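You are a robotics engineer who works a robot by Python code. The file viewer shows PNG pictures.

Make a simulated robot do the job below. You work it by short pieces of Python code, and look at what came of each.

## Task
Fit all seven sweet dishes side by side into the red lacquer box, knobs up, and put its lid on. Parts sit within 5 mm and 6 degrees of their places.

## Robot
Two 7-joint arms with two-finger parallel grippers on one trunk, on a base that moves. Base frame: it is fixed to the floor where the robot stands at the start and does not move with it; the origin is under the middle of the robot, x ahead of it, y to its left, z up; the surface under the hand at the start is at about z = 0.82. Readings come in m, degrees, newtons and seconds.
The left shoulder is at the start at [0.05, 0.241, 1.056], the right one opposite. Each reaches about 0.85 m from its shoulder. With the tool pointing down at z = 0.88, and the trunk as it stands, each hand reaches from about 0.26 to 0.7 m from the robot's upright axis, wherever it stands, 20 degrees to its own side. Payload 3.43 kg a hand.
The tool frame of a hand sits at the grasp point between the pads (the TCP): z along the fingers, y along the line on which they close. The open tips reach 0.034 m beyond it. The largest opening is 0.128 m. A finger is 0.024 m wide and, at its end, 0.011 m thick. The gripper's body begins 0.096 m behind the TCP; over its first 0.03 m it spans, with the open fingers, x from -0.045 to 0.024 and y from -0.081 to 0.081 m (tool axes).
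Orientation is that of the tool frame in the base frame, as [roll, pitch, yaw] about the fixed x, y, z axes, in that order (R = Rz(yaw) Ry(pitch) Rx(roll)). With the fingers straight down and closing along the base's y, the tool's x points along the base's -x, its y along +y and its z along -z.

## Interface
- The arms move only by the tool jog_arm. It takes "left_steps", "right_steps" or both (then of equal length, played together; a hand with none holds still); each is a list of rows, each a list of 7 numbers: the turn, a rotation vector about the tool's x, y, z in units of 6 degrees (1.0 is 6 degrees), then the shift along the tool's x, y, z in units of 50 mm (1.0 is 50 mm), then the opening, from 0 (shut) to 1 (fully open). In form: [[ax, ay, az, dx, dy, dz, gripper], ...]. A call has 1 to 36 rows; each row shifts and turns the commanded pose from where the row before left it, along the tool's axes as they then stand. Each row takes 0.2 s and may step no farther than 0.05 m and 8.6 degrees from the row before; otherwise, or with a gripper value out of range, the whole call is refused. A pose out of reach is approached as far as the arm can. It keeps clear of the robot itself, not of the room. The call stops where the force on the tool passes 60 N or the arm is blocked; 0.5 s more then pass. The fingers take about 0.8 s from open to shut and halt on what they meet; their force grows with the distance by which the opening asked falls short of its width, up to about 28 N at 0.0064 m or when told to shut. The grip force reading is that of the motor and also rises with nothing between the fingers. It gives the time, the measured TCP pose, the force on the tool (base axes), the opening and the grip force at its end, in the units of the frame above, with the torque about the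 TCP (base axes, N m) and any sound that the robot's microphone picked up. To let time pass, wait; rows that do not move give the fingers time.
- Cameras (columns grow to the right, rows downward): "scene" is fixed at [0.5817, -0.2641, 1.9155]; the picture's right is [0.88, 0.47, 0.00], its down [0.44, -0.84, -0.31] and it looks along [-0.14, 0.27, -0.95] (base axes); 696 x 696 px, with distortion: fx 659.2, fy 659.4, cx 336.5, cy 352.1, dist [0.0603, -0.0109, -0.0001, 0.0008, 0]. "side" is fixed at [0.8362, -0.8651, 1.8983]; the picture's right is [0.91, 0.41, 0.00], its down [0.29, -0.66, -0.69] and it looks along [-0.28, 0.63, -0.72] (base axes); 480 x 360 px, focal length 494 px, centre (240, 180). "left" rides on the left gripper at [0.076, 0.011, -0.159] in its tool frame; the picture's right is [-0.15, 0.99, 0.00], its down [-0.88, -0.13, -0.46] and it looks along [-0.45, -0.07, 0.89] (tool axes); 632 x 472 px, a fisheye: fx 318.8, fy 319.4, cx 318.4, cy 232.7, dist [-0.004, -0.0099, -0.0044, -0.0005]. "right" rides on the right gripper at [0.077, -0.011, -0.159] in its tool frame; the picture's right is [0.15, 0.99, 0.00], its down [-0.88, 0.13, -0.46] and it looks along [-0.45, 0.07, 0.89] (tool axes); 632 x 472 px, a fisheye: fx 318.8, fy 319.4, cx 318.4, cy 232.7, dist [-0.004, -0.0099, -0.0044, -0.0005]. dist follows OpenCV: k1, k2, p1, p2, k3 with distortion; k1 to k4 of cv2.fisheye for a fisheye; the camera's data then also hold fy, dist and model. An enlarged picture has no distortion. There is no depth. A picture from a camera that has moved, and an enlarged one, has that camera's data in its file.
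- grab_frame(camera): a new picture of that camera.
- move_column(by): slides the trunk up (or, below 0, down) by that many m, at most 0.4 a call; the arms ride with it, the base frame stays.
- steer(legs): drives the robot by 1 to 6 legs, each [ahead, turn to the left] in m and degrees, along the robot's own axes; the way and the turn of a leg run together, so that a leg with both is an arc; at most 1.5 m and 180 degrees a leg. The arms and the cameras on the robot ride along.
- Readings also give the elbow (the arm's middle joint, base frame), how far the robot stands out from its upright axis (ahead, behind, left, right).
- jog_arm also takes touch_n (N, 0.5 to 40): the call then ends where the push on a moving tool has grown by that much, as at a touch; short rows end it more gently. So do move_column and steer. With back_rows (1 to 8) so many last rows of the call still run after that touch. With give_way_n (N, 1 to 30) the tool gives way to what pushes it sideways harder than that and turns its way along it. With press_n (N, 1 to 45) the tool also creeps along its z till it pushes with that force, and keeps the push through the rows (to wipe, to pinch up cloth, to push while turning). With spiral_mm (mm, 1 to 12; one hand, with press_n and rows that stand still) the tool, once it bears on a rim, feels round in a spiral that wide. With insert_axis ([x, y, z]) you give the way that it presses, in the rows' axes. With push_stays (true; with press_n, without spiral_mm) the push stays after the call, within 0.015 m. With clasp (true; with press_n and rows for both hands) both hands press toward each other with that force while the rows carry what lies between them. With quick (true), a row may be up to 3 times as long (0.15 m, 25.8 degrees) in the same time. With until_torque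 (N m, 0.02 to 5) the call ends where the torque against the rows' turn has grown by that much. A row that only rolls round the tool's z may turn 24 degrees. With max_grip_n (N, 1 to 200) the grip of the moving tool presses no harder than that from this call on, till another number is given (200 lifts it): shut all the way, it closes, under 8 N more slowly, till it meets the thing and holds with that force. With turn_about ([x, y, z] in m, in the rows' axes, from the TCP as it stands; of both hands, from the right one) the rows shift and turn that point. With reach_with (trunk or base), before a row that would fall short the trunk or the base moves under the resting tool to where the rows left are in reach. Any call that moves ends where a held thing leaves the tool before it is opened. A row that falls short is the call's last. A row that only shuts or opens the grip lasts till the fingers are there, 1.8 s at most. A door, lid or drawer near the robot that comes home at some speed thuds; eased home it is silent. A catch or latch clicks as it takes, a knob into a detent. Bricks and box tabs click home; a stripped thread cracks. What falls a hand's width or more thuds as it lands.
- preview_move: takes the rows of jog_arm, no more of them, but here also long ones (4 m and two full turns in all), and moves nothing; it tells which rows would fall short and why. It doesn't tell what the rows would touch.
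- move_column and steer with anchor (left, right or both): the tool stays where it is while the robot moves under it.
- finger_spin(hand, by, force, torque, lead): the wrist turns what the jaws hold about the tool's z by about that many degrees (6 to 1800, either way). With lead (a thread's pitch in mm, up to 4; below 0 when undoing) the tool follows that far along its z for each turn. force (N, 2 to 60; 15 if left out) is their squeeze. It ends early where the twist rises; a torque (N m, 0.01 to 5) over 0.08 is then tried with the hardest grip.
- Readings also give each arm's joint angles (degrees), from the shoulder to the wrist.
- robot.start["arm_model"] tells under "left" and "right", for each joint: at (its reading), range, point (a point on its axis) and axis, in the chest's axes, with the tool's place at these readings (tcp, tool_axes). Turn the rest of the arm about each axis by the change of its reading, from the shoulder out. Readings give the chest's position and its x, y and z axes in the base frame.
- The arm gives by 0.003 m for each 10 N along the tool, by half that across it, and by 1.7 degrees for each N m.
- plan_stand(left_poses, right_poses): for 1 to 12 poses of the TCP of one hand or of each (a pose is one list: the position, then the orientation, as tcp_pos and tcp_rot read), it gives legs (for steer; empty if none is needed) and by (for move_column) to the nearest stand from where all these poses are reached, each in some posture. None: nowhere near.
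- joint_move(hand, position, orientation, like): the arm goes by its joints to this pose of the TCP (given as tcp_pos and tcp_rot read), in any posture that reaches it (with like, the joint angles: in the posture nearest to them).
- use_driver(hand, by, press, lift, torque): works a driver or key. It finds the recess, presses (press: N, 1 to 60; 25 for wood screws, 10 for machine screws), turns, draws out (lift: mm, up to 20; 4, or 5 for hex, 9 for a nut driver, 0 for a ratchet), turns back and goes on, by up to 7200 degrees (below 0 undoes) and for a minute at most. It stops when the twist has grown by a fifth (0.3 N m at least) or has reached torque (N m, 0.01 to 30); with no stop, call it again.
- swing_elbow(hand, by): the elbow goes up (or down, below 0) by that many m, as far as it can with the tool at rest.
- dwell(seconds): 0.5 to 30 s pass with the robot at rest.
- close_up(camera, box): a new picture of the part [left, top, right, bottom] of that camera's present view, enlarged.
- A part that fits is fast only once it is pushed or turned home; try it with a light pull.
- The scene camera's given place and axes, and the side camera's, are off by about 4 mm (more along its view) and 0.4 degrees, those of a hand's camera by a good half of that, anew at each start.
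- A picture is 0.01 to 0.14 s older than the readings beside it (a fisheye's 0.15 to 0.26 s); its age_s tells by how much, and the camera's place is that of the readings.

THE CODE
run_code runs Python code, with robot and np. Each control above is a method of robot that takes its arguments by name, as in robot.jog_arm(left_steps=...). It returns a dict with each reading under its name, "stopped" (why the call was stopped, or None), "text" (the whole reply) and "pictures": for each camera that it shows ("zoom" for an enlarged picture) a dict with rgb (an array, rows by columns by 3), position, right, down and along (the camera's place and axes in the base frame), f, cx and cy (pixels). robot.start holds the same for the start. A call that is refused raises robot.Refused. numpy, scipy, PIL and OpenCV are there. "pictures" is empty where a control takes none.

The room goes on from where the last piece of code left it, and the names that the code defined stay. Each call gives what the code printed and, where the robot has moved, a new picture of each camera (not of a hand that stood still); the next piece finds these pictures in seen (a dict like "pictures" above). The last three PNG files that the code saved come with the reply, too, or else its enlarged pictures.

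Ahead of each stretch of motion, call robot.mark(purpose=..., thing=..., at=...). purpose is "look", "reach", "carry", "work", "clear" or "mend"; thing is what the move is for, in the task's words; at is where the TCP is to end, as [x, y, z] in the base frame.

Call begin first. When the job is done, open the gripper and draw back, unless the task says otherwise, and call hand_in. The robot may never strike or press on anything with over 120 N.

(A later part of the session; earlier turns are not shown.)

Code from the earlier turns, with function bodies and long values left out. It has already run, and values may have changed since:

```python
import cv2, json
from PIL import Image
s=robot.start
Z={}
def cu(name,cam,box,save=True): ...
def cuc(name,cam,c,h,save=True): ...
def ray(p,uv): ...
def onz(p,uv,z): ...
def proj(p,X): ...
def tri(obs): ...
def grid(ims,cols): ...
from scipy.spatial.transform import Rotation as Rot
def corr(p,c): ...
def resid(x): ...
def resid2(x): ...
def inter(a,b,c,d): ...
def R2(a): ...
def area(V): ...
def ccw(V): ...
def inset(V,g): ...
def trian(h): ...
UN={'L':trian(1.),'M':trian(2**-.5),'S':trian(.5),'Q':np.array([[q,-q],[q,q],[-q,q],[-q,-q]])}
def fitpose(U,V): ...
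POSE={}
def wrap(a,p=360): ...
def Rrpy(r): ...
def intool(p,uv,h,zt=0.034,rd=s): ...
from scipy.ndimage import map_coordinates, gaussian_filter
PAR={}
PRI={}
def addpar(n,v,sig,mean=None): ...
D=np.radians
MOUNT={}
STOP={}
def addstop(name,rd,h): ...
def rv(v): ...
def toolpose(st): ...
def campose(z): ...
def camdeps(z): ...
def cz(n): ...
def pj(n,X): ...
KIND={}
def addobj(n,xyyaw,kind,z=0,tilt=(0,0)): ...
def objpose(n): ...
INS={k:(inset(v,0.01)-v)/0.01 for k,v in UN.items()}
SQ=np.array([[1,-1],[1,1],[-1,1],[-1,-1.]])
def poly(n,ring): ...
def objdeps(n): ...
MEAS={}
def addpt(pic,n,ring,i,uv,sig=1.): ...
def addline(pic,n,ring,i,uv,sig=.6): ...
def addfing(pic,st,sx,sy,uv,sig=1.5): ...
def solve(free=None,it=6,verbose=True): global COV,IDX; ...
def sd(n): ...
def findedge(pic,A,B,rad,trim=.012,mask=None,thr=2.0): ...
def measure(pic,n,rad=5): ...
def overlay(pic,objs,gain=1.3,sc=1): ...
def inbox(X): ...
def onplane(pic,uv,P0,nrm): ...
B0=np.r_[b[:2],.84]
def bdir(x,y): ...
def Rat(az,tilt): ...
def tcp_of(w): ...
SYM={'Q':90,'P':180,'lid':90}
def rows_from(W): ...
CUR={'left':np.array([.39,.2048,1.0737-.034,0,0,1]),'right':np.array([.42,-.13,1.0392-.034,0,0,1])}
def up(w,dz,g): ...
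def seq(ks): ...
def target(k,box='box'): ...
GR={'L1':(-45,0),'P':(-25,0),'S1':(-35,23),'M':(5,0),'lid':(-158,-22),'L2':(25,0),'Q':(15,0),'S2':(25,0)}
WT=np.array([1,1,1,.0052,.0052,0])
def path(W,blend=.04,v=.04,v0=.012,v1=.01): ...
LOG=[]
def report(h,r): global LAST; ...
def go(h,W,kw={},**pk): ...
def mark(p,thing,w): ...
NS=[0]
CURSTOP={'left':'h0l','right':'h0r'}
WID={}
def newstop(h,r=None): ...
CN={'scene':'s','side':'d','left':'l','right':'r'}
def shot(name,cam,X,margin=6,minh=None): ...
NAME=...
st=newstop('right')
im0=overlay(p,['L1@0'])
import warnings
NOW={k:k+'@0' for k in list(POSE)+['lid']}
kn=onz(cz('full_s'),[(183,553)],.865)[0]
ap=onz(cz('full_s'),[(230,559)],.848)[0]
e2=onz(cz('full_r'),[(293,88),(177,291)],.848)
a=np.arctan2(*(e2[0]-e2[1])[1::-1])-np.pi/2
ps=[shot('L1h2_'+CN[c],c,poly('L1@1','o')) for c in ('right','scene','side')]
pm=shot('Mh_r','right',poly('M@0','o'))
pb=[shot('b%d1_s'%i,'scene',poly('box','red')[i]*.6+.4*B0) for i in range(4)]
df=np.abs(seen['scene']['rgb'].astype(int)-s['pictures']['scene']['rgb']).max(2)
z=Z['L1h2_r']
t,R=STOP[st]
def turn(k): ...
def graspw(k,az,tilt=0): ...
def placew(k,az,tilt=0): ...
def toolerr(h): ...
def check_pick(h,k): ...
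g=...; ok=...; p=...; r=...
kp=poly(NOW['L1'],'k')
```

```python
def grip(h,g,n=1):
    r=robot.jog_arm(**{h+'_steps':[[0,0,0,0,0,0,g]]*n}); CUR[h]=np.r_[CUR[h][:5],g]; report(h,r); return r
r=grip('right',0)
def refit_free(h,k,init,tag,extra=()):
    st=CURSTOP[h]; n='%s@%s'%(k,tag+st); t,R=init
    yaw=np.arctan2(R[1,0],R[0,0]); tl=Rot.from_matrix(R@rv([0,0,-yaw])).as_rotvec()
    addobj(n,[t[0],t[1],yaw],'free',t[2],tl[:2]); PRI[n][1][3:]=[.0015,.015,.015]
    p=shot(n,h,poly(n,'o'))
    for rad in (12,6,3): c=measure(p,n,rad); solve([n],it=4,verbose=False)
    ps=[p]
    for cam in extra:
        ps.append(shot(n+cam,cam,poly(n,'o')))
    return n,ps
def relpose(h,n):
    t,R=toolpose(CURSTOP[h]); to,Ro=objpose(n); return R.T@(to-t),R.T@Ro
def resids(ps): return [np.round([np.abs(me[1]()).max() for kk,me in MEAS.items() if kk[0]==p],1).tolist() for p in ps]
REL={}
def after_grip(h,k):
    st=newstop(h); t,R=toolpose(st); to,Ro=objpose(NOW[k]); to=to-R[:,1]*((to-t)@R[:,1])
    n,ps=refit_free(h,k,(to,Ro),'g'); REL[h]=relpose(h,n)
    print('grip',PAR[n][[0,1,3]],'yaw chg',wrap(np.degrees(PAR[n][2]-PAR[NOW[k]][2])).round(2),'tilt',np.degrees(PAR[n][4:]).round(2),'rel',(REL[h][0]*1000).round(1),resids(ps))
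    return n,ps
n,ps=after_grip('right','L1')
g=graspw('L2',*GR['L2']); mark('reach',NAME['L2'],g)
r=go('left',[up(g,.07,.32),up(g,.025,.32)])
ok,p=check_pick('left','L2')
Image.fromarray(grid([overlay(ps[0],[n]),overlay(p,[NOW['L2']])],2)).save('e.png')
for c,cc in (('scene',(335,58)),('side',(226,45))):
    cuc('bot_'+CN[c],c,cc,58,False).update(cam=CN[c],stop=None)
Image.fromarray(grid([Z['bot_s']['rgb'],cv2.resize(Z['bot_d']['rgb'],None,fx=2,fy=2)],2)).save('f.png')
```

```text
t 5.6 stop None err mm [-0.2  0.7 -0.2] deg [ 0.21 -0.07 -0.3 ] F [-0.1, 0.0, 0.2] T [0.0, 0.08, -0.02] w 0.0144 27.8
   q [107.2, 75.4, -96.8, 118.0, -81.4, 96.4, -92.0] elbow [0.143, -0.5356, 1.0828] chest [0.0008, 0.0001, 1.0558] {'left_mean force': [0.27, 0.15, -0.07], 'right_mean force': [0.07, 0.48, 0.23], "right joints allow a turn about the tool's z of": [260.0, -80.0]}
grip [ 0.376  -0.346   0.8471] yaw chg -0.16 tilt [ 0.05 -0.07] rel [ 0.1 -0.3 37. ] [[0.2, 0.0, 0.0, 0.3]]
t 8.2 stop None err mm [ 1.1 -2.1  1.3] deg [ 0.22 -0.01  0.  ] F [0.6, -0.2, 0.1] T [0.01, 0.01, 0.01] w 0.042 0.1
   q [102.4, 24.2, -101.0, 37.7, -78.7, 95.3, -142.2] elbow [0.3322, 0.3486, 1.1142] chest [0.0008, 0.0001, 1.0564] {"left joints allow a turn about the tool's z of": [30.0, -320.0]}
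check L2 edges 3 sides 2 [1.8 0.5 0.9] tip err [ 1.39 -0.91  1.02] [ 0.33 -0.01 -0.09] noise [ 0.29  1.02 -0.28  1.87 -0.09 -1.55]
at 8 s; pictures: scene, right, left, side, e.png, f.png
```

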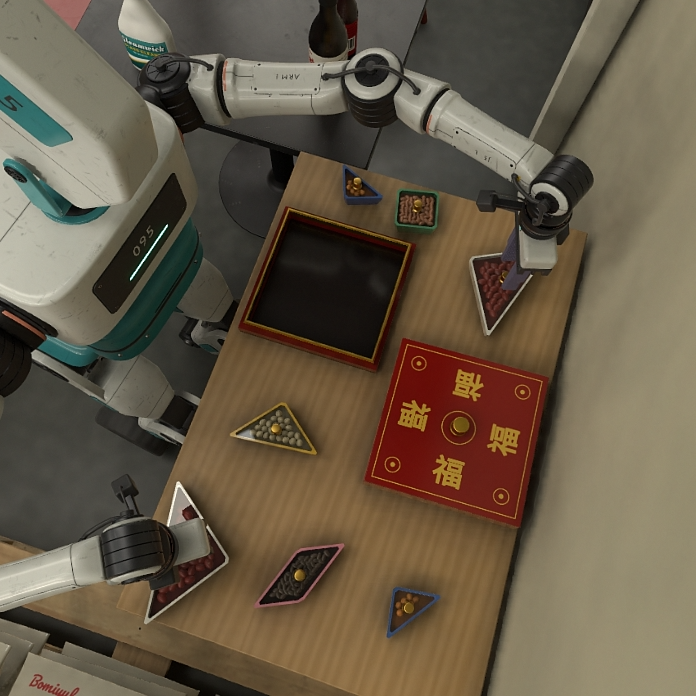

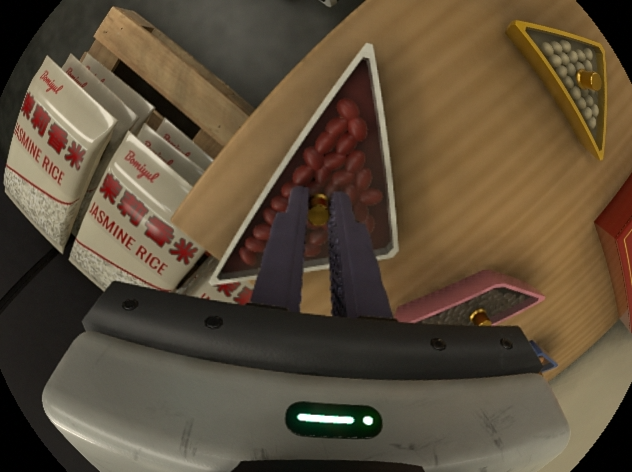

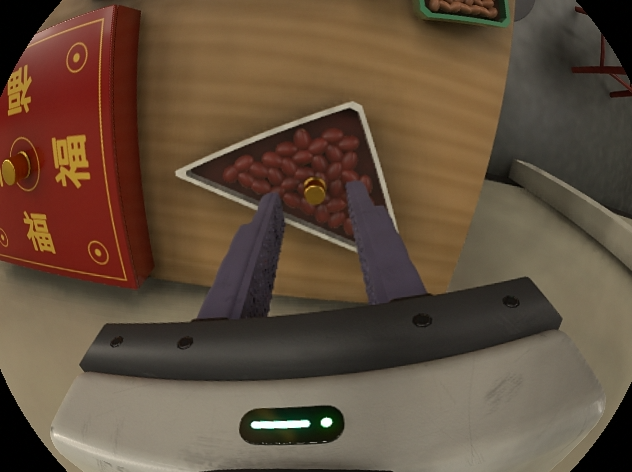

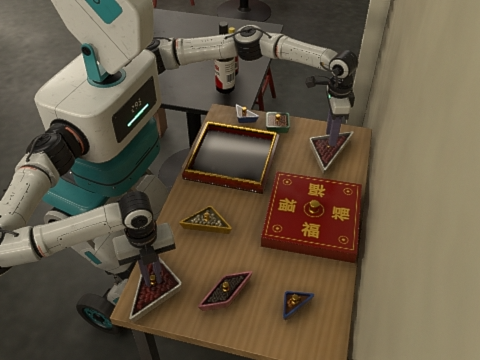

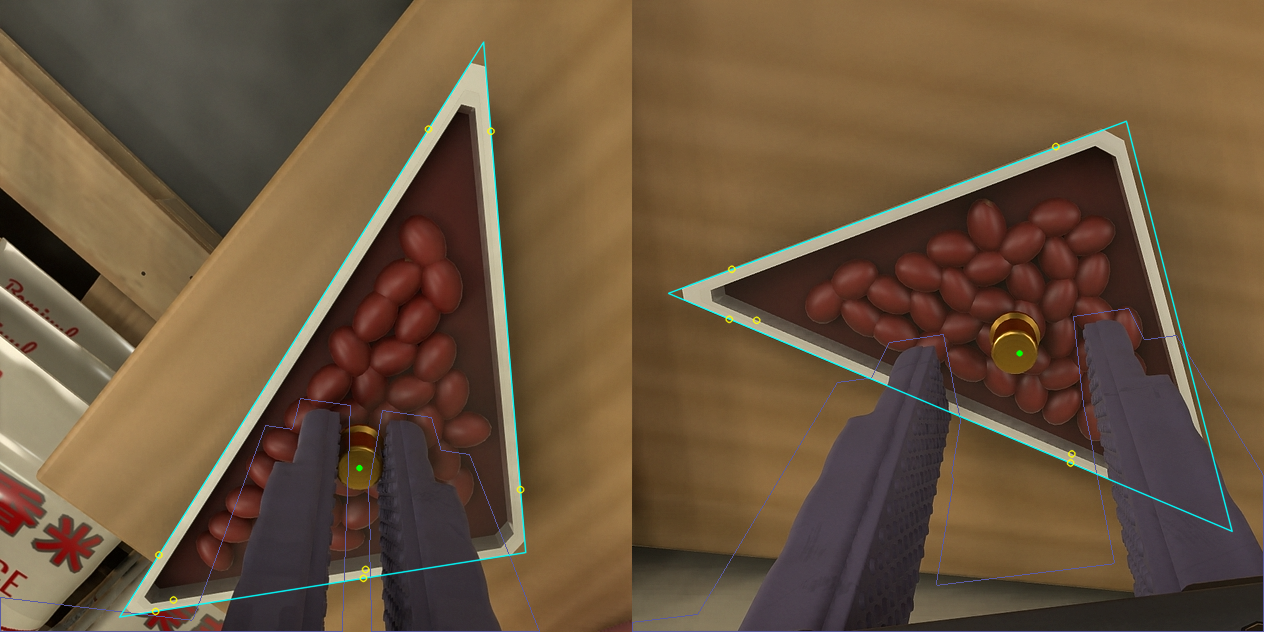

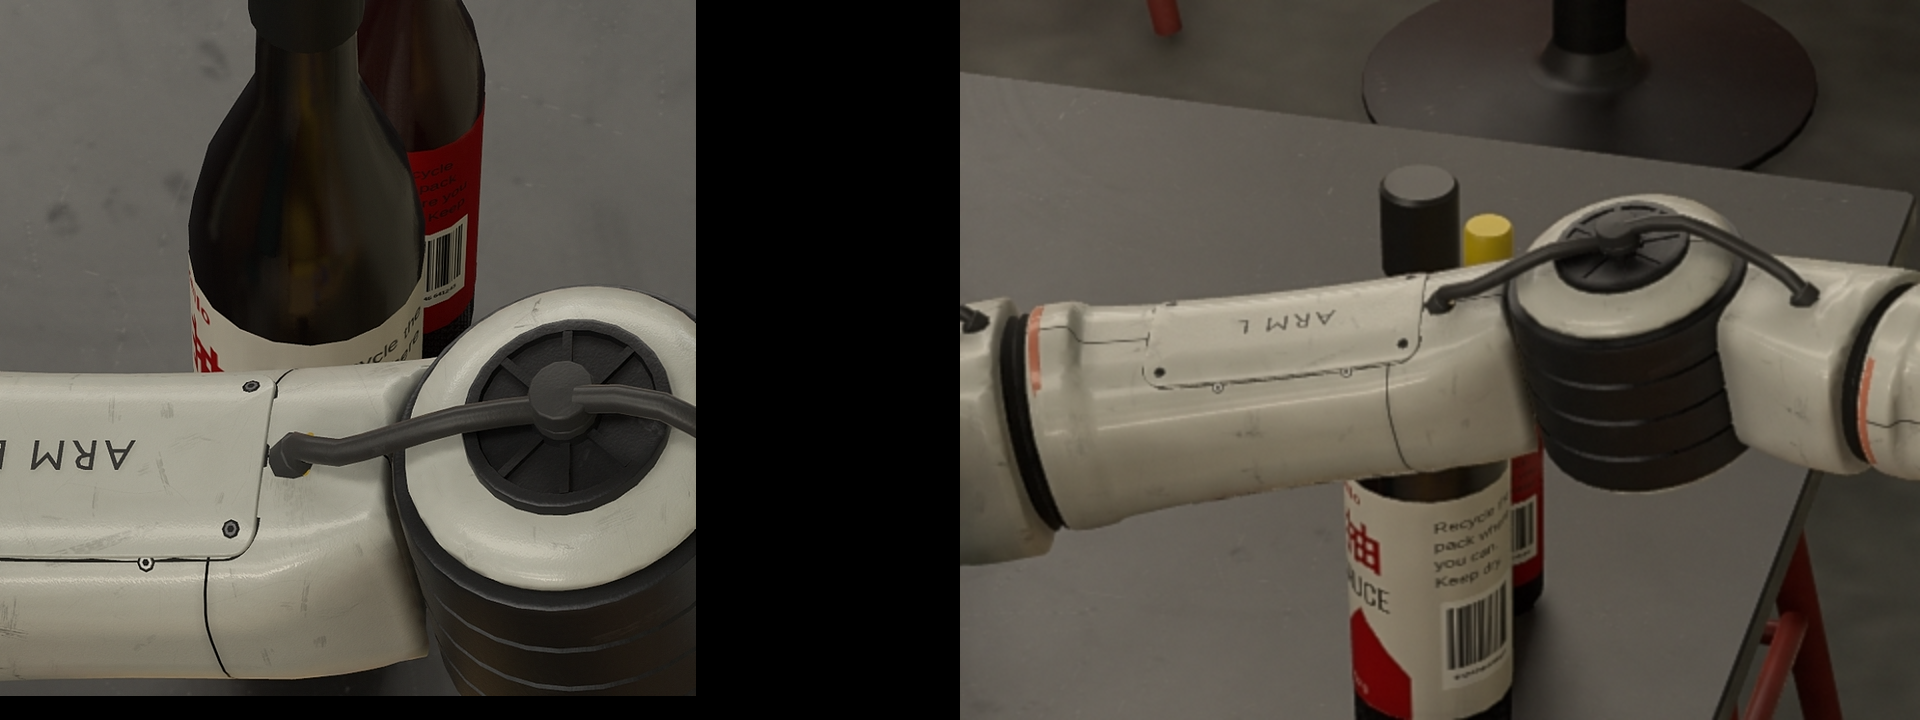

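```python
for n in STOP: PRI[n][1][:]=[.001]*3+[D(.12)]*3
addpt(p,'L2@0','k',0,(1015-632,352),1.5); solve([CURSTOP['left']])
for rad in (12,4): print(measure(p,'L2@0',rad)); solve([CURSTOP['left']])
p2=shot('S2b_s','scene',poly('S2@0','o')); p3=shot('Mb_s','scene',poly('M@0','o')); p4=shot('b5_s','scene',poly('box','red')[1:3].mean(0))
print(measure(p2,'S2@0',4),measure(p3,'M@0',4),measure(p4,'box',3))
p5=shot('Qb_l','left',poly('Q@0','o')[[3,0,1]].mean(0)+[.03,0,0]); print(measure(p5,'Q@0',6))
solve()
done=set()
for n,z in Z.items():
    if n!='_' and z.get('stop') and z['stop'] not in done:
        done.add(z['stop']); t,R=campose(z); Rg=np.stack([z['right'],z['down'],z['along']],1); t0,R0_=STOP[z['stop']]
        print(z['stop'],'fit-given',(R0_.T@(t-z['position'])*1000).round(2),np.degrees(R0_.T@Rot.from_matrix(R@Rg.T).as_rotvec()).round(2),'given-tcp',(R0_.T@(z['position']-t0)*1000).round(1),'noise',(PAR[z['stop']][:3]*1000).round(2))
for n in ['shape','ml','mr','box','bdim']: print(n,PAR[n]*1000,sd(n)*1000)
# bottle axis from two views
def vplane(pic,uv):
    c=cz(pic); d=ray(c,uv)[0]; return c['position'][:2],c['position'][:2]+d[:2]
X,res=tri([(cz('bot_s'),(307,15)),(cz('bot_d'),((1421-960)/2,262/2))]); print('cap bottom',X,res)
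print('cap top',onplane('bot_d',[((1419-960)/2,183/2)],X,np.array([-.4,.91,0])),onplane('bot_d',[((1419-960)/2,183/2)],[.135,.584,0],np.array([-.4,.91,0])))
Z['full_s']=dict(seen['scene'],cam='s',stop=None)
print('white bottle',onz(cz('full_s'),[(150,62)],.75),onz(cz('full_s'),[(138,0)],.95))
Image.fromarray(grid([overlay(p,[NOW['L2']]),overlay(p5,['Q@0'])],2)).save('e.png')
```

```text
n 8 med 0.37 >3: 0
4
n 10 med 0.33 >3: 0
4
n 10 med 0.34 >3: 0
5 2 4
2
n 496 med 0.19 >3: 2
h0l fit-given [-1.45  0.    4.35] [-0.3   0.16  0.08] given-tcp [  76.2   11.9 -160.8] noise [ 0.56 -0.62 -0.59]
h0r fit-given [ 3.29 -0.65 -1.05] [ 0.16 -0.11  0.06] given-tcp [  76.1  -12.4 -157.7] noise [ 0.35 -1.2  -1.2 ]
h1r fit-given [4.25 0.6  0.27] [ 0.07 -0.21  0.13] given-tcp [  76.2  -13.  -160.1] noise [-1.2   0.17 -0.25]
h2r fit-given [ 3.8  -0.   -3.02] [0.07 0.03 0.15] given-tcp [  75.5  -11.5 -158. ] noise [0.41 0.03 1.02]
h3r fit-given [ 2.43 -0.36 -0.63] [ 0.16 -0.16  0.12] given-tcp [  77.2  -11.  -158.8] noise [ 0.36  0.5  -0.58]
h4r fit-given [ 4.4   1.14 -0.52] [ 0.1  -0.06  0.19] given-tcp [  75.2  -13.  -159.5] noise [ 0.   -0.    0.02]
h5l fit-given [ 0.73  0.5  -0.97] [-0.37  0.4  -0.02] given-tcp [  74.5   13.4 -158. ] noise [-0.58  1.15  1.83]
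shape [219.8845   0.6722   3.6385 846.6039  17.1833   7.    ] [0.5351 0.0734 0.0331 0.6333 0.2873 1.    ]
ml [-0.922   0.6502  3.7492 -5.3205  2.9658  1.9402] [0.4005 0.4056 0.4862 1.6686 1.8083 1.0288]
mr [ 3.5025  0.5097 -2.3148  1.9689 -0.9283  2.367 ] [0.3941 0.376  0.5065 1.5411 1.6969 1.0535]
box [362.4574 153.059  167.17  ] [0.5112 0.5384 0.9982]
bdim [124.3587 840.6114 114.4883 111.8852 854.6544] [0.1683 0.6487 0.1554 0.151  0.639 ]
cap bottom [0.1414 0.5699 0.9866] [0.0003 0.0003]
cap top [[0.1412 0.5698 1.0235]] [[0.1344 0.5837 1.015 ]]
white bottle [[-0.2282  0.4633  0.75  ]] [[-0.1775  0.4412  0.95  ]]
at 8 s; pictures: e.png
```

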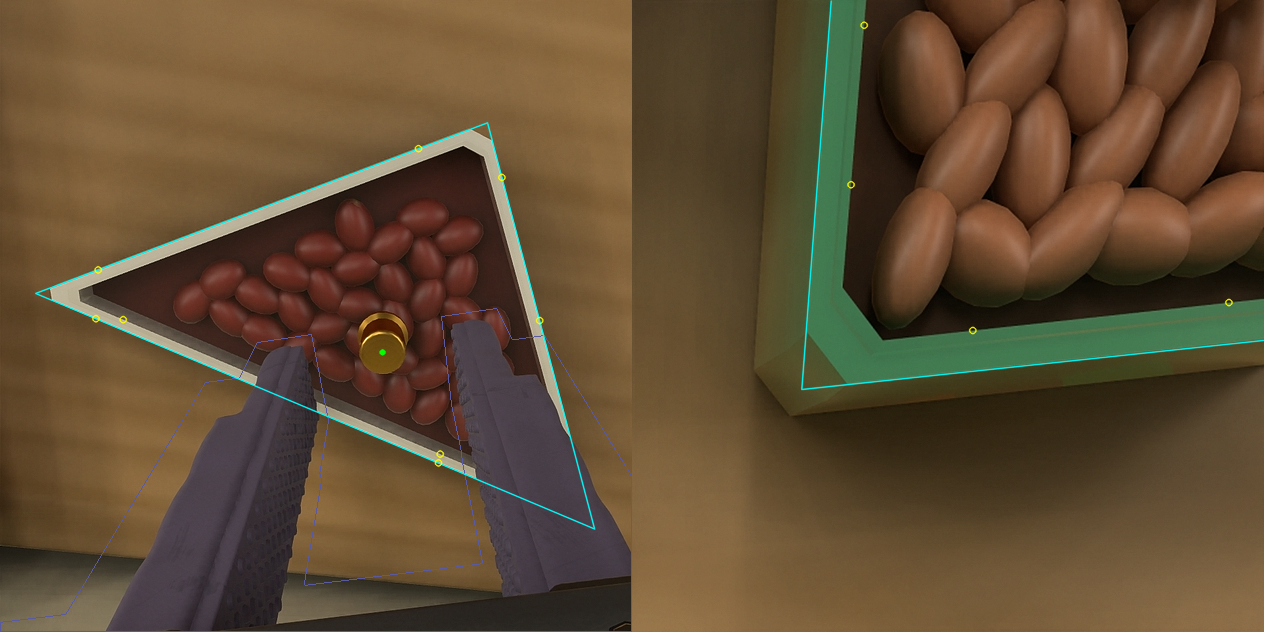

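```python
def addstop(name,rd,h):
    t=np.array(rd[h+'_tcp_pos']); tc=tcp_of(CUR[h])[0]
    if np.linalg.norm(t-tc)<.004: t=(t+tc)/2
    STOP[name]=(t,Rrpy(rd[h+'_tcp_rot'])); addpar(name,np.zeros(6),[.001]*3+[D(.12)]*3)
def errto(k,n):
    c,a=target(k,NOW['box']); t,R=objpose(n); zt=(PAR['ldim'][1]+.0203) if k=='lid' else PAR['shape'][3]+PAR['shape'][5]
    return t-np.r_[c,zt],wrap(np.degrees(PAR[n][2])-a,SYM.get(k,360))
def want(h,k,n,near=None):
    e,ea=errto(k,n); t,_=objpose(n); w=CUR[h][:5].copy()
    if near is not None: ea=-(near+wrap(-ea-near,SYM.get(k,360)))
    tt,Rt=toolpose(CURSTOP[h]); tip=tt+.034*Rt[:,2]
    newtip=t-e+rv([0,0,D(-ea)])@(tip-t)
    w[:3]=newtip+((w[:3]-tip) if near is None else 0); w[3]-=ea
    return w
PLACED=[]
def boxshots(h,tag,rad=8):
    ps=[]; V=poly(NOW['box'],'gi'); z0=dict(s['pictures'][h]); z0.update(cam=h[0],stop=CURSTOP[h]); Z['_']=z0
    pts=np.array([V[i]+(V[(i+1)%4]-V[i])*u for u in (0,.5) for i in range(4)]); uv=proj(cz('_'),pts)
    for i,(X,u) in enumerate(zip(pts,uv)):
        if 8<u[1]<290 and np.hypot(u[0]-318,u[1]-233)<250: ps.append(shot('%sb%d'%(tag,i),h,X,minh=42))
    return ps
def look_place(h,k,tag='h'):
    st=newstop(h); t,R=toolpose(st)
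    pb=boxshots(h,st); pn=[]
    z0=dict(s['pictures'][h]); z0.update(cam=h[0],stop=st)
    for o in PLACED:
        Z['_']=z0; u=proj(cz('_'),poly(NOW[o],'k'))[0]
        if 8<u[1]<280 and np.hypot(u[0]-318,u[1]-233)<230: pn.append((shot(st+o,h,poly(NOW[o],'k'),minh=70),NOW[o]))
    n,ps=refit_free(h,k,(t+R@REL[h][0],R@REL[h][1]),tag); rel=relpose(h,n)
    V=poly(n,'o'); hull=np.r_[V,V-[0,0,.041 if k=='lid' else .026]]
    for p in pb+[a for a,_ in pn]:
        m=np.zeros_like(Z[p]['mask']); cv2.fillConvexPoly(m,cv2.convexHull(np.clip(pj(p,hull),-3e4,3e4).astype(np.int32)),1); Z[p]['mask']|=cv2.dilate(m,np.ones((15,15),np.uint8))
    # coarse start on the red outer edge, then all edges
    for p in pb:
        Vb_=poly(NOW['box'],'red'); cp=campose(Z[p])[0]
        for i in range(4):
            A,B=Vb_[i],Vb_[(i+1)%4]; tt=(B-A)/np.linalg.norm(B-A)
            if (cp-A)@[tt[1],-tt[0],0]<0:
                uv=findedge(p,A,B,12)
                if uv is not None: addline(p,NOW['box'],'red',i,uv)
    for p,o in pn: measure(p,o,8)
    solve([st],it=5,verbose=False)
    for rad in (6,3):
        for p in pb: measure(p,NOW['box'],rad)
        for p,o in pn: measure(p,o,rad)
        solve([st],it=4,verbose=False) if False else solve([st,n],it=4,verbose=False)
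    d=Rot.from_matrix(relpose(h,n)[1]@REL[h][1].T).as_rotvec(); print('slip',((relpose(h,n)[0]-REL[h][0])*1000).round(2),np.degrees(d).round(2)); REL[h]=relpose(h,n)
    e,ea=errto(k,n); print('err to place (box axes) mm',(R2(-PAR[NOW['box']][2])@e[:2]*1000).round(2),'z',(e[2]*1000).round(2),'yaw',round(ea,2),'tilt',np.degrees(PAR[n][4:]).round(2),'sd',(sd(n)*1000).round(2),'noise',(PAR[st]*1000).round(1))
    print(resids(ps),resids(pb),resids([a for a,_ in pn]))
    ims=[overlay(p,[n,NOW['box']]+[NOW[o] for o in PLACED]) for p in (ps+[a for a,_ in pn][:2]+pb)[:6]]
    Image.fromarray(grid(ims,3)).save('e.png')
    return n
# the held dish must not anchor the hand during the coarse step
_solve=solve
def solve(free=None,it=6,verbose=True):
    if free is not None and len(free)==1 and free[0] in STOP:
        free=free+[n for n in KIND if KIND[n]=='free' and n.endswith(free[0])]
    return _solve(free,it,verbose)
def carry(h,k,n,lift=.085,hov=.035,via=()):
    p=want(h,k,n,near=turn(k)); mark('carry',NAME[k],p)
    a=up(CUR[h],lift,0); b=up(p,0,0); b[2]=a[2]
    return go(h,[a,*via,b,up(p,hov,0)],v=.035,blend=.035)
nL1=[n for n in KIND if n.startswith('L1@g')][0]
r=carry('right','L1',nL1)
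n=look_place('right','L1')
```

```text
t 12.1 stop None err mm [ 1.2 -0.5  2. ] deg [0.08 0.06 0.09] F [0.1, -0.3, -2.8] T [0.0, -0.01, 0.0] w 0.0144 28.7
   q [106.7, -0.6, -88.5, 87.1, -73.4, 92.2, -127.7] elbow [0.3485, -0.2177, 1.1483] chest [0.001, 0.0001, 1.0558] {"right joints allow a turn about the tool's z of": [330.0, -40.0]}
slip [0.13 0.04 0.07] [-0.04 -0.22 -0.02]
err to place (box axes) mm [ 0.83 -1.61] z 38.68 yaw 0.36 tilt [ 0.33 -0.34] sd [0.26 0.17 1.7  0.58 9.08 8.93] noise [ 0.6 -1.2  2.6  2.  -1.5 -1.5]
[[0.3, 0.3, 0.3, 0.0]] [[0.6, 0.7], [2.6, 1.5, 1.0, 0.4], [0.3, 0.4, 0.8], [1.2, 0.7], [0.9, 1.0]] []
at 12 s; pictures: scene, right, side, e.png
```

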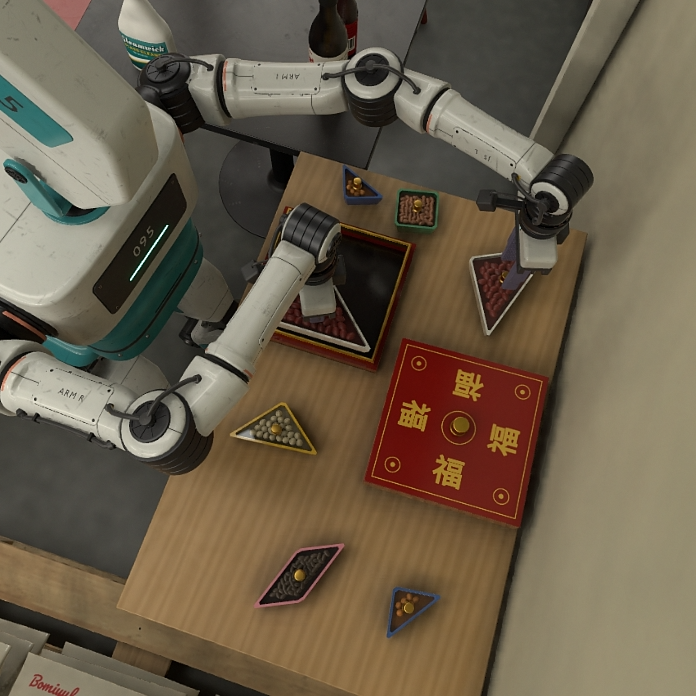

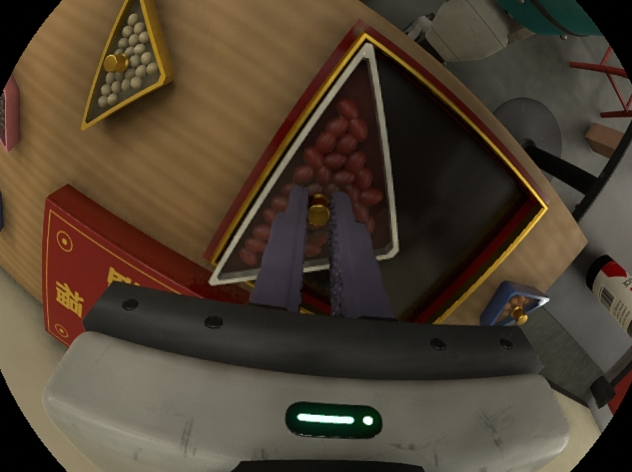

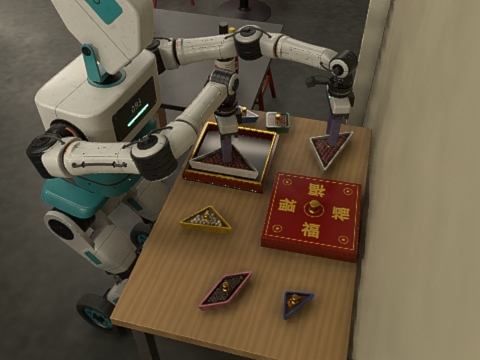

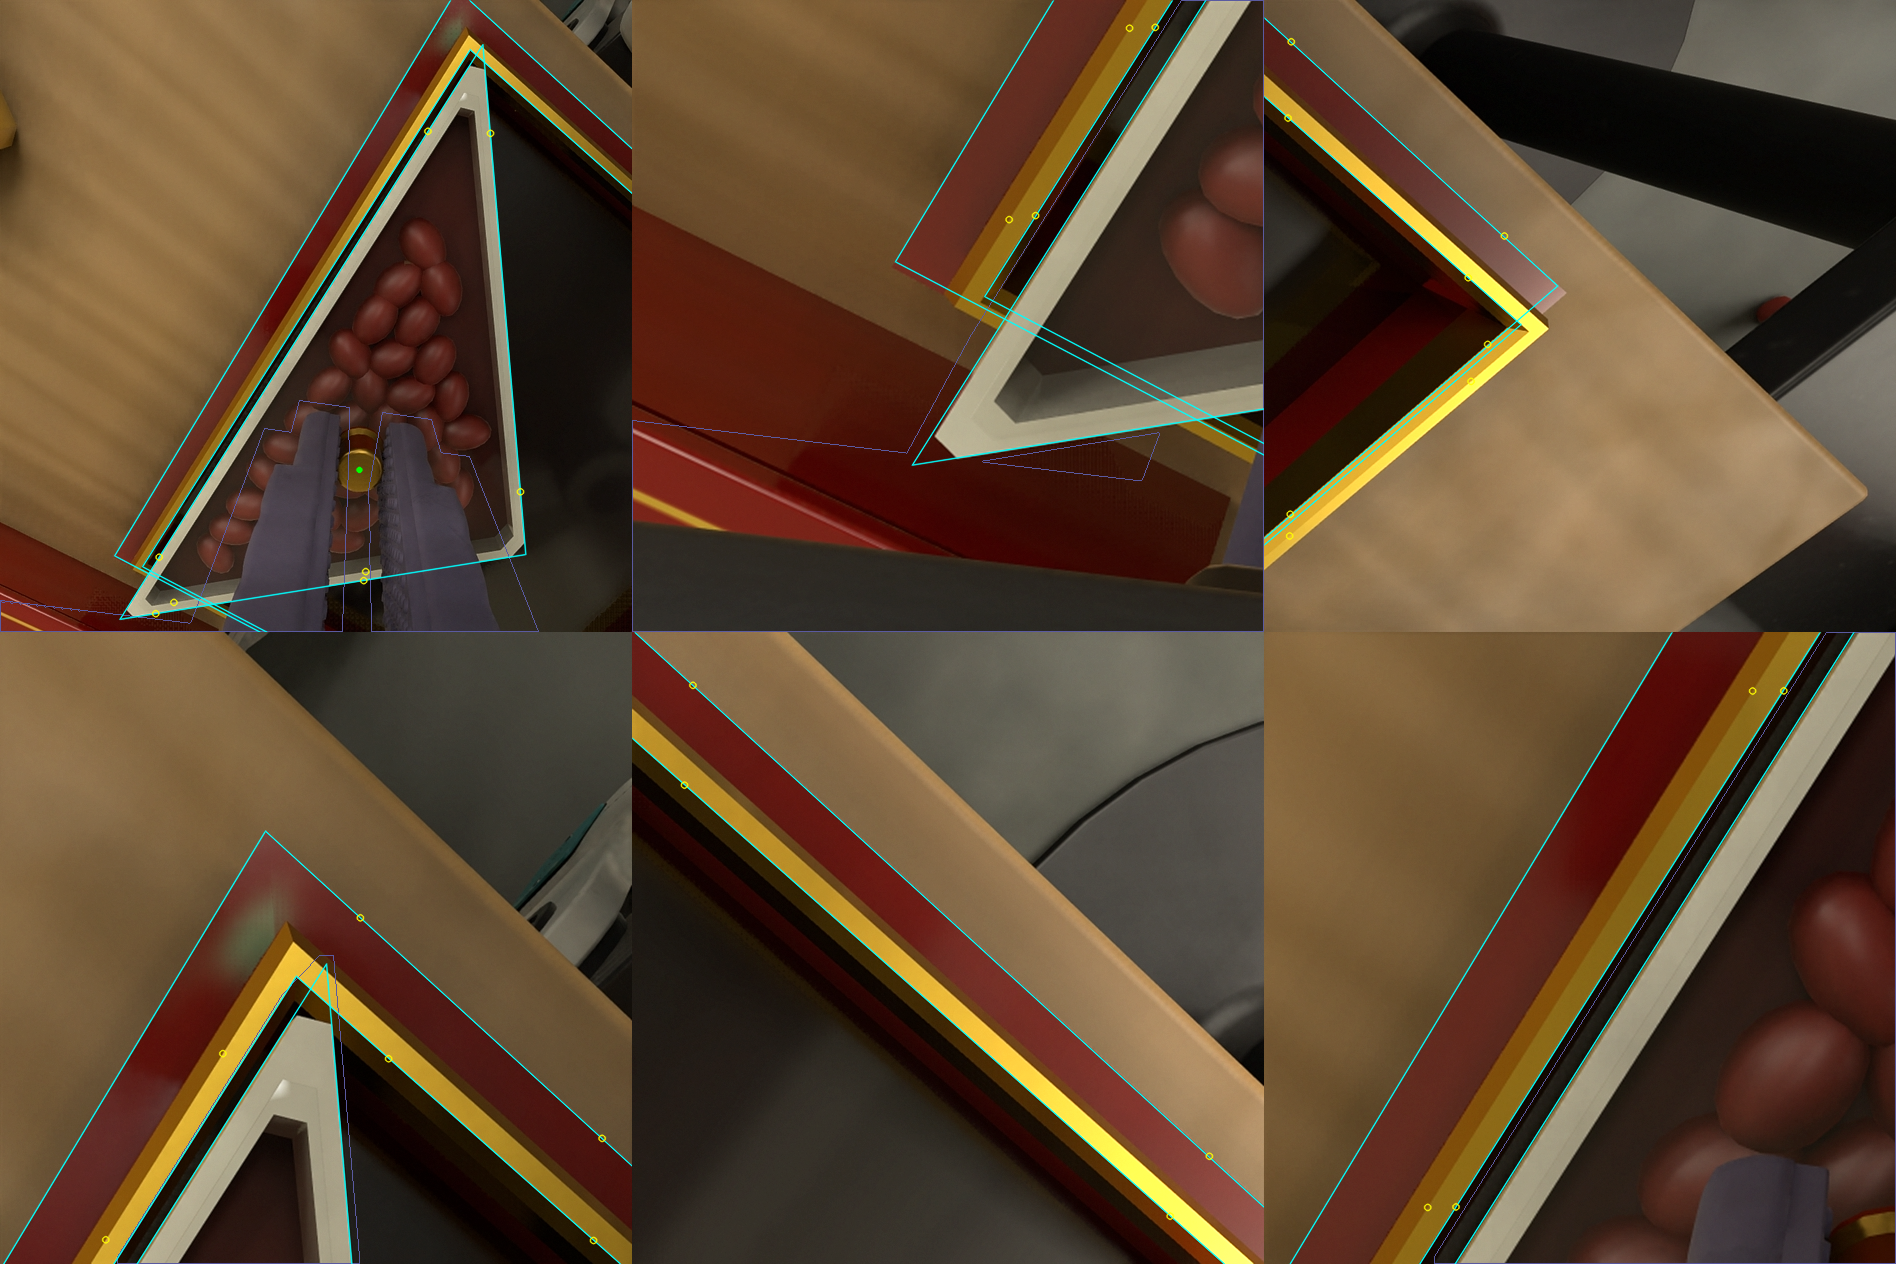

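```python
def edges_of(pic,n,coarse=False):
    cp,Rc=campose(Z[pic]); out_=[]
    for ring in (['red','go','gi']+(['gc','ge'] if coarse else []) if n.startswith('box') else ['o'] if n.startswith('lid') else ['o','i']):
        if ring in('gc','ge'):
            b=PAR[n];d=PAR['bdim']; hh,zz=(d[3]-.0016,d[4]-.0026) if ring=='gc' else (d[2]+.0018,d[4]-.0045)
            V=np.c_[SQ*hh@R2(b[2]).T+b[:2],np.full(4,zz)]
        else: V=poly(n,ring)
        for i in range(len(V)):
            A,B=V[i],V[(i+1)%len(V)]; t=(B-A)/np.linalg.norm(B-A); out=np.array([t[1],-t[0],0]); v=cp-(A+B)/2
            if min((A-cp)@Rc[:,2],(B-cp)@Rc[:,2])<.02: continue
            sl=(v@out)/v[2]
            if ring=='o' and .12<sl<.45: continue
            if ring=='i' and -.3<sl<.15: continue
            if ring=='red' and (0<sl<.4 or sl<-.6): continue
            if ring=='go' and -.46<sl<-.2: continue
            if ring=='gi' and (.25<sl<.7 or (sl<-.45 and not coarse)): continue
            if ring=='gc' and sl>.55: continue
            if ring=='ge' and sl<-.38: continue
            out_.append((ring,i,A,B,out,t,sl))
    return out_
def measure(pic,n,rad=3):
    for k in [k for k in MEAS if k[0]==pic and k[1]==n and k[-1]=='l']: del MEAS[k]
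    cnt=0
    for ring,i,A,B,out,t,sl in edges_of(pic,n):
        M_=(A+B)/2; e=pj(pic,[M_,M_+.001*out,M_+.001*t]); tt=(e[2]-e[0])/np.linalg.norm(e[2]-e[0]); pxmm=abs((e[1]-e[0])@[-tt[1],tt[0]]); r_=rad
        if ring in('go','gi'):
            if pxmm<2.2: continue
            r_=min(rad,pxmm*.8)
        elif ring in 'oi': r_=min(rad,max(2,pxmm*2))
        uv=findedge(pic,A,B,r_,trim=.004 if n.startswith('box') else .012)
        if uv is not None: addline(pic,n,ring,i,uv,max(.6,pxmm*.1)); cnt+=1
    return cnt
def coarse(par,prs,rng=.005,step=.0003,zidx=2,sig=.003):
    ax=np.arange(-rng,rng+1e-9,step); idx=[0,1]+([zidx] if zidx is not None else [])
    G=np.stack(np.meshgrid(*[ax]*len(idx),indexing='ij'),-1).reshape(-1,len(idx)); sc=-.25*((G/sig)**2).sum(1)
    for pic,n in prs:
        z=Z[pic]
        if 'sm' not in z: z['sm']=gaussian_filter(np.sqrt(z['rgb'].astype(np.float32)+8)*16,(.8,.8,0))
        H_,W_=z['rgb'].shape[:2]
        for ring,i,A,B,out,t,sl in edges_of(pic,n,True):
            X=np.linspace(A+t*.008,B-t*.008,80); P=pj(pic,X); ok=(P[:,0]>8)&(P[:,0]<W_-8)&(P[:,1]>8)&(P[:,1]<H_-8); X,P=X[ok],P[ok]
            if len(P) and 'mask' in z: ok=z['mask'][P[:,1].astype(int),P[:,0].astype(int)]==0; X,P=X[ok],P[ok]
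            if len(P)<6: continue
            tt=(P[-1]-P[0])/np.linalg.norm(P[-1]-P[0]); nn=np.array([-tt[1],tt[0]])
            o=np.arange(-70,70.1,.5); Q=P[:,None]+o[None,:,None]*nn
            I=np.stack([map_coordinates(z['sm'][...,c],[Q[...,1],Q[...,0]],order=1,mode='nearest') for c in range(3)],-1).mean(0)
            pr=gaussian_filter(np.linalg.norm(np.gradient(I,.5,axis=0),axis=1),1.5); pr=pr/(pr+8)
            Xm=X.mean(0); J=(pj(pic,Xm+np.eye(3)*.001)-pj(pic,Xm))@nn/.001*(-1 if par in STOP else 1)
            sc+=np.interp(G@J[:len(idx)],o,pr)
    d=G[sc.argmax()]; PAR[par][idx]+=d; return d
def refit_free(h,k,init,tag,extra=()):
    st=CURSTOP[h]; n='%s@%s'%(k,tag+st); t,R=init
    yaw=np.arctan2(R[1,0],R[0,0]); tl=Rot.from_matrix(R@rv([0,0,-yaw])).as_rotvec()
    addobj(n,[t[0],t[1],yaw],'free',t[2],tl[:2]); PRI[n][1][3:]=[.002,.015,.015]
    p=shot(n,h,poly(n,'o')); coarse(n,[(p,n)],rng=.003,zidx=None)
    for rad in (6,4,2.5): c=measure(p,n,rad); _solve([n],it=4,verbose=False)
    return n,[p]
def check_pick(h,k):
    st=newstop(h); n=NOW[k]; p=shot(k+st,h,poly(n,'o')); coarse(st,[(p,n)])
    for rad in (5,3): c=measure(p,n,rad); solve([st],it=4,verbose=False)
    rs=[np.abs(me[1]()).max() for kk,me in MEAS.items() if kk[0]==p]
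    sides=len({kk[3] for kk in MEAS if kk[0]==p})
    ok=sides>=3 and np.median(rs)<2.5
    e=toolerr(h); print('check',k,ok,'edges',c,'sides',sides,np.round(rs,1),'tip err',(e[0]*1000).round(2),e[1].round(2),'noise',(PAR[st]*1000).round(2))
    if not ok:
        for kk in [kk for kk in MEAS if kk[0]==p]: del MEAS[kk]
    return ok,p
def dropstop(st):
    for kk in [kk for kk,me in MEAS.items() if st in me[0]]: del MEAS[kk]
def look_place(h,k,tag='h'):
    st=newstop(h); t,R=toolpose(st)
    pb=boxshots(h,st); pn=[]
    z0=dict(s['pictures'][h]); z0.update(cam=h[0],stop=st)
    for o in PLACED:
        Z['_']=z0; u=proj(cz('_'),poly(NOW[o],'k'))[0]
        if 8<u[1]<280 and np.hypot(u[0]-318,u[1]-233)<230: pn.append((shot(st+o,h,poly(NOW[o],'k'),minh=70),NOW[o]))
    to,Ro=t+R@REL[h][0],R@REL[h][1]; V=(UN[k[0]]*PAR['shape'][0])@Ro[:,:2].T+to
    Vb=(UN[k[0]]*PAR['shape'][0]+INS[k[0]]*.004)@Ro[:,:2].T+to-[0,0,.026]
    fr=np.clip((to[2]-PAR['bdim'][4])/.026,0,1); hull=np.r_[V,V+(Vb-V)*fr]
    prs=[(p,NOW['box']) for p in pb]+pn
    for p,_ in prs:
        m=np.zeros_like(Z[p]['mask']); cv2.fillConvexPoly(m,cv2.convexHull(np.clip(pj(p,hull),-3e4,3e4).astype(np.int32)),1); Z[p]['mask']|=cv2.dilate(m,np.ones((7,7),np.uint8))
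    coarse(st,prs)
    for rad in (4,3):
        for p,o in prs: measure(p,o,rad)
        _solve([st],it=4,verbose=False)
    t,R=toolpose(st)
    n,ps=refit_free(h,k,(t+R@REL[h][0],R@REL[h][1]),tag)
    d=Rot.from_matrix(relpose(h,n)[1]@REL[h][1].T).as_rotvec(); print('slip',((relpose(h,n)[0]-REL[h][0])*1000).round(2),np.degrees(d).round(2)); REL[h]=relpose(h,n)
    e,ea=errto(k,n); print('err to place (box axes) mm',(R2(-PAR[NOW['box']][2])@e[:2]*1000).round(2),'z',(e[2]*1000).round(2),'yaw',round(ea,2),'tilt',np.degrees(PAR[n][4:]).round(2),'sd',(sd(n)*1000).round(2),'noise',(PAR[st]*1000).round(1),'tiperr',(toolerr(h)[0]*1000).round(1))
    print(resids(ps),resids(pb),resids([a for a,_ in pn]))
    ims=[overlay(p,[n,NOW['box']]+[NOW[o] for o in PLACED]) for p in (ps+[a for a,_ in pn][:2]+pb)[:6]]
    Image.fromarray(grid(ims,3)).save('e.png')
    return n
dropstop(CURSTOP['right'])
n=look_place('right','L1')
pe=[shot(n+c,c,poly(n,'o')) for c in ('scene','side')]; print([measure(p,n,4) for p in pe],resids(pe))
solve(it=4); print(resids(pe)); REL['right']=relpose('right',n)
print(errto('L1',n),np.degrees(PAR[n][4:]))
for m in ['shape','ml','mr','box','bdim','fing']: print(m,PAR[m]*1000,sd(m)*1000)
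```

```text
slip [ 0.03 -0.03 -0.17] [-0.01  0.08 -0.  ]
err to place (box axes) mm [ 0.43 -1.45] z 36.86 yaw 0.39 tilt [ 0.03 -0.27] sd [0.25 0.16 1.68 0.51 9.16 8.93] noise [ 0.2 -0.9  0.6 -2.6 -1.4 -0.9] tiperr [ 0.8 -1.2  1.6]
[[0.2, 0.1, 0.1, 0.1]] [[0.3, 0.2, 0.5], [0.4, 0.4, 0.1], [0.0, 0.6, 0.5, 0.1, 0.4], [0.2, 0.3], [0.8, 0.2, 0.2]] []
[2, 5] [[0.2, 3.2], [2.4, 4.2, 4.8, 2.4, 4.2]]
n 550 med 0.2 >3: 4
[[0.9, 1.3], [0.9, 0.6, 8.2, 0.8, 1.5]]
(array([ 0.0008, -0.0013,  0.0356]), np.float64(0.37030497183556577)) [ 0.13   -0.4057]
shape [220.1215   0.6971   3.637  846.6821  17.1982   7.    ] [0.5192 0.0721 0.0325 0.5874 0.2873 1.    ]
ml [-0.8415  0.6735  3.6463 -5.2463  2.7904  1.9318] [0.398  0.4039 0.4723 1.6642 1.8061 1.0213]
mr [ 3.5195  0.5833 -2.4797  2.2828 -0.669   2.5899] [0.3564 0.3143 0.4836 1.2749 1.4868 0.99  ]
box [362.3825 153.2534 167.233 ] [0.4641 0.4878 0.9511]
bdim [124.3674 840.7105 114.5114 111.9136 854.7054] [0.1643 0.602  0.1516 0.1475 0.5917]
fing [11.7395 64.735 ] [0.0578 0.1554]
at 12 s; pictures: e.png
```

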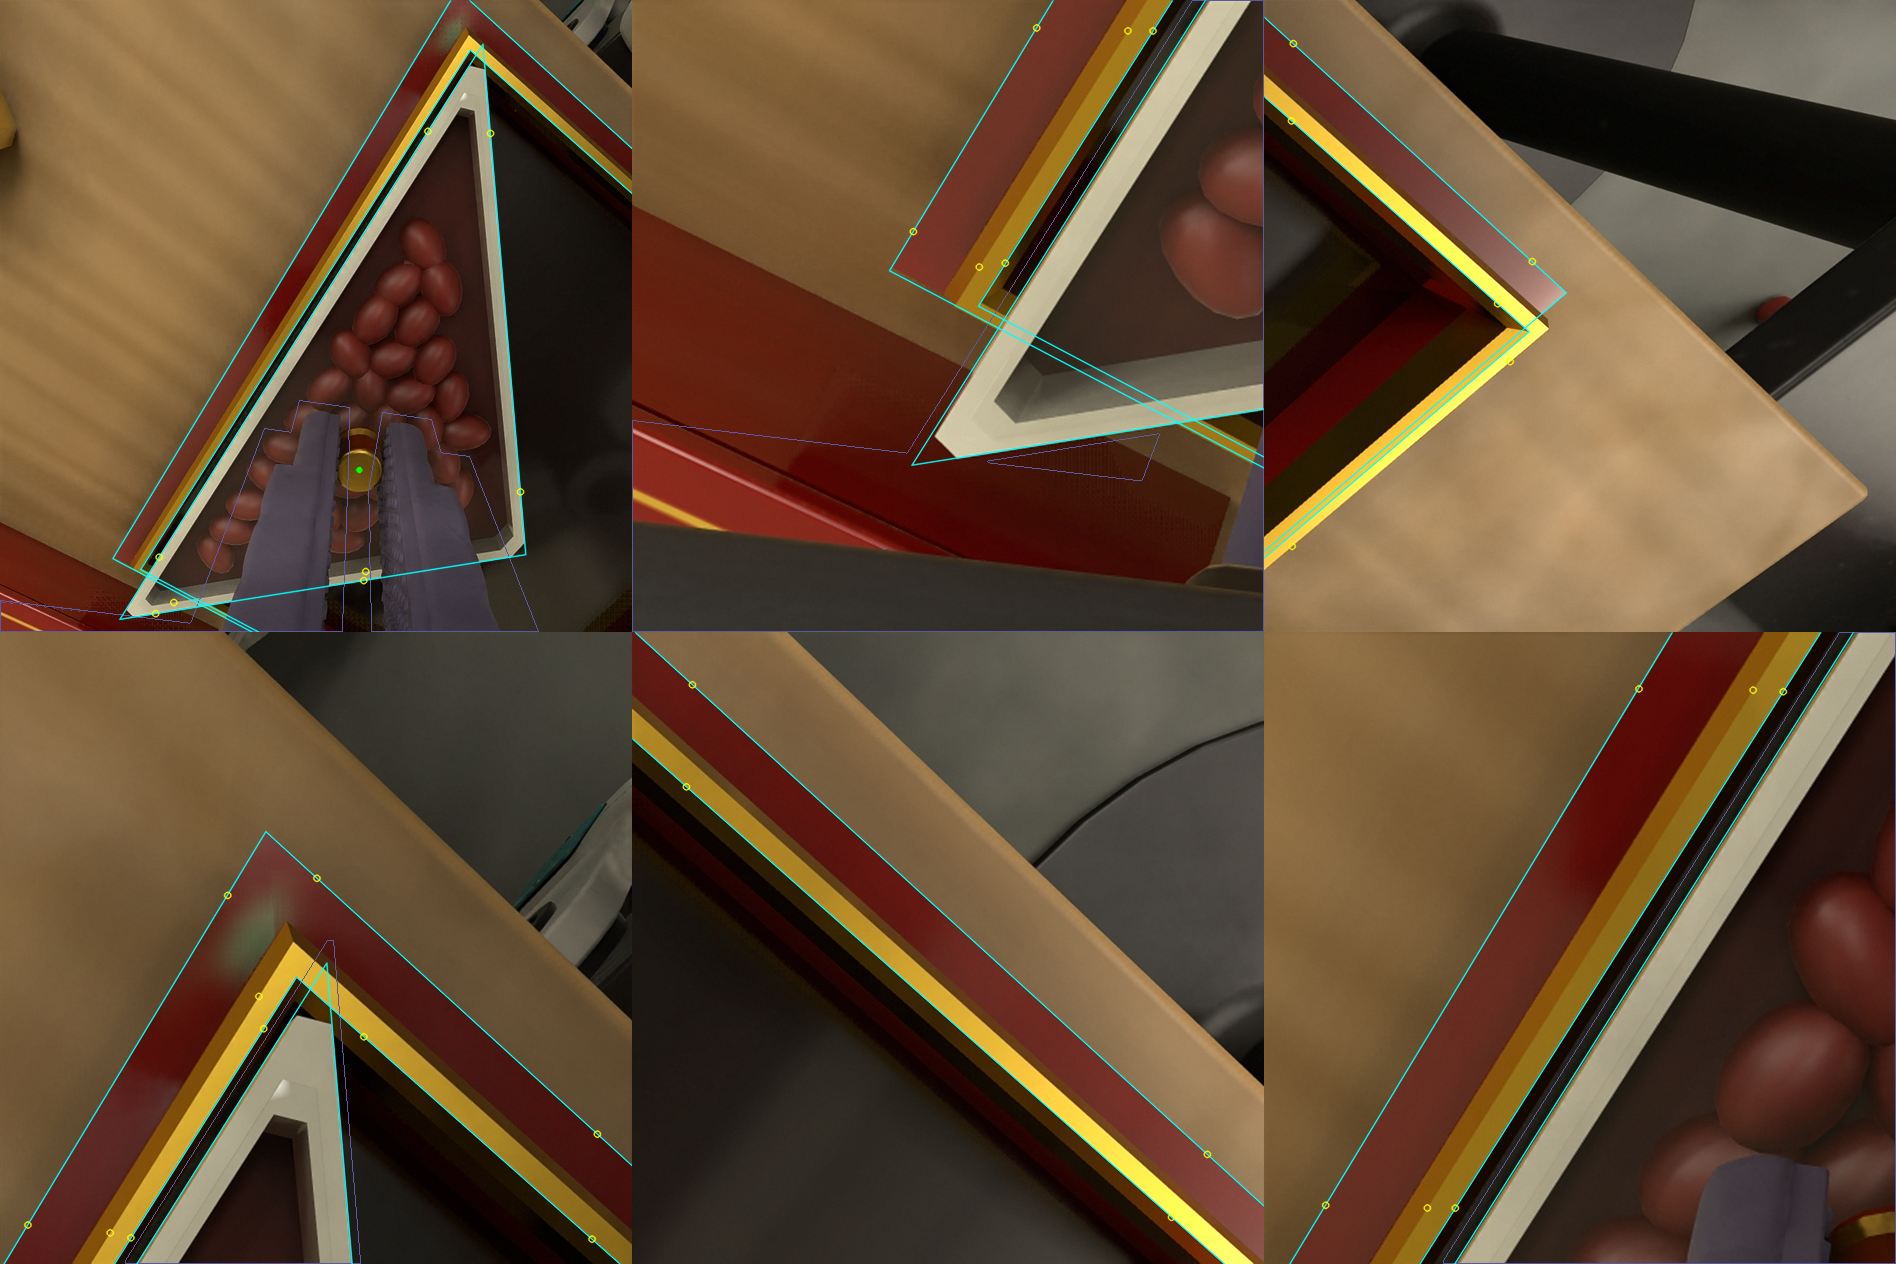

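```python
SL=.2202
def lower(h,k,n,dz=.008,gain=1.):
    w=want(h,k,n); w[:2]=CUR[h][:2]+gain*(w[:2]-CUR[h][:2])
    mid=up(w,(CUR[h][2]-w[2]+dz)/2,0)
    return go(h,[mid,up(w,dz,0)],v=.008,v0=.005,v1=.004,blend=.01)
r=lower('right','L1',n)
n=look_place('right','L1')
```

```text
t 13.3 stop None err mm [ 1.3 -0.2  0. ] deg [-0.14  0.02 -0.14] F [-0.5, 0.4, -3.4] T [0.01, -0.02, 0.01] w 0.0144 28.3
   q [104.2, -0.7, -90.7, 88.3, -75.8, 89.6, -126.4] elbow [0.3488, -0.2147, 1.1308] chest [0.001, 0.0001, 1.0558] {"right joints allow a turn about the tool's z of": [320.0, -40.0]}
slip [ 0.03  0.05 -0.34] [-0.17  0.01  0.02]
err to place (box axes) mm [0.75 0.63] z 8.51 yaw -0.23 tilt [ 0.14 -0.43] sd [0.25 0.15 1.67 0.51 9.08 8.99] noise [ 0.8 -0.2  1.2  1.1 -1.3 -0.4] tiperr [ 1.5 -0.3  1.2]
[[0.2, 0.0, 0.0, 0.1]] [[0.1, 0.0, 0.3], [0.5, 0.5, 0.3], [0.2, 0.1, 0.1, 0.1, 0.2], [0.3, 0.3], [0.3, 0.3, 0.2]] []
at 13 s; pictures: scene, right, side, e.png
```

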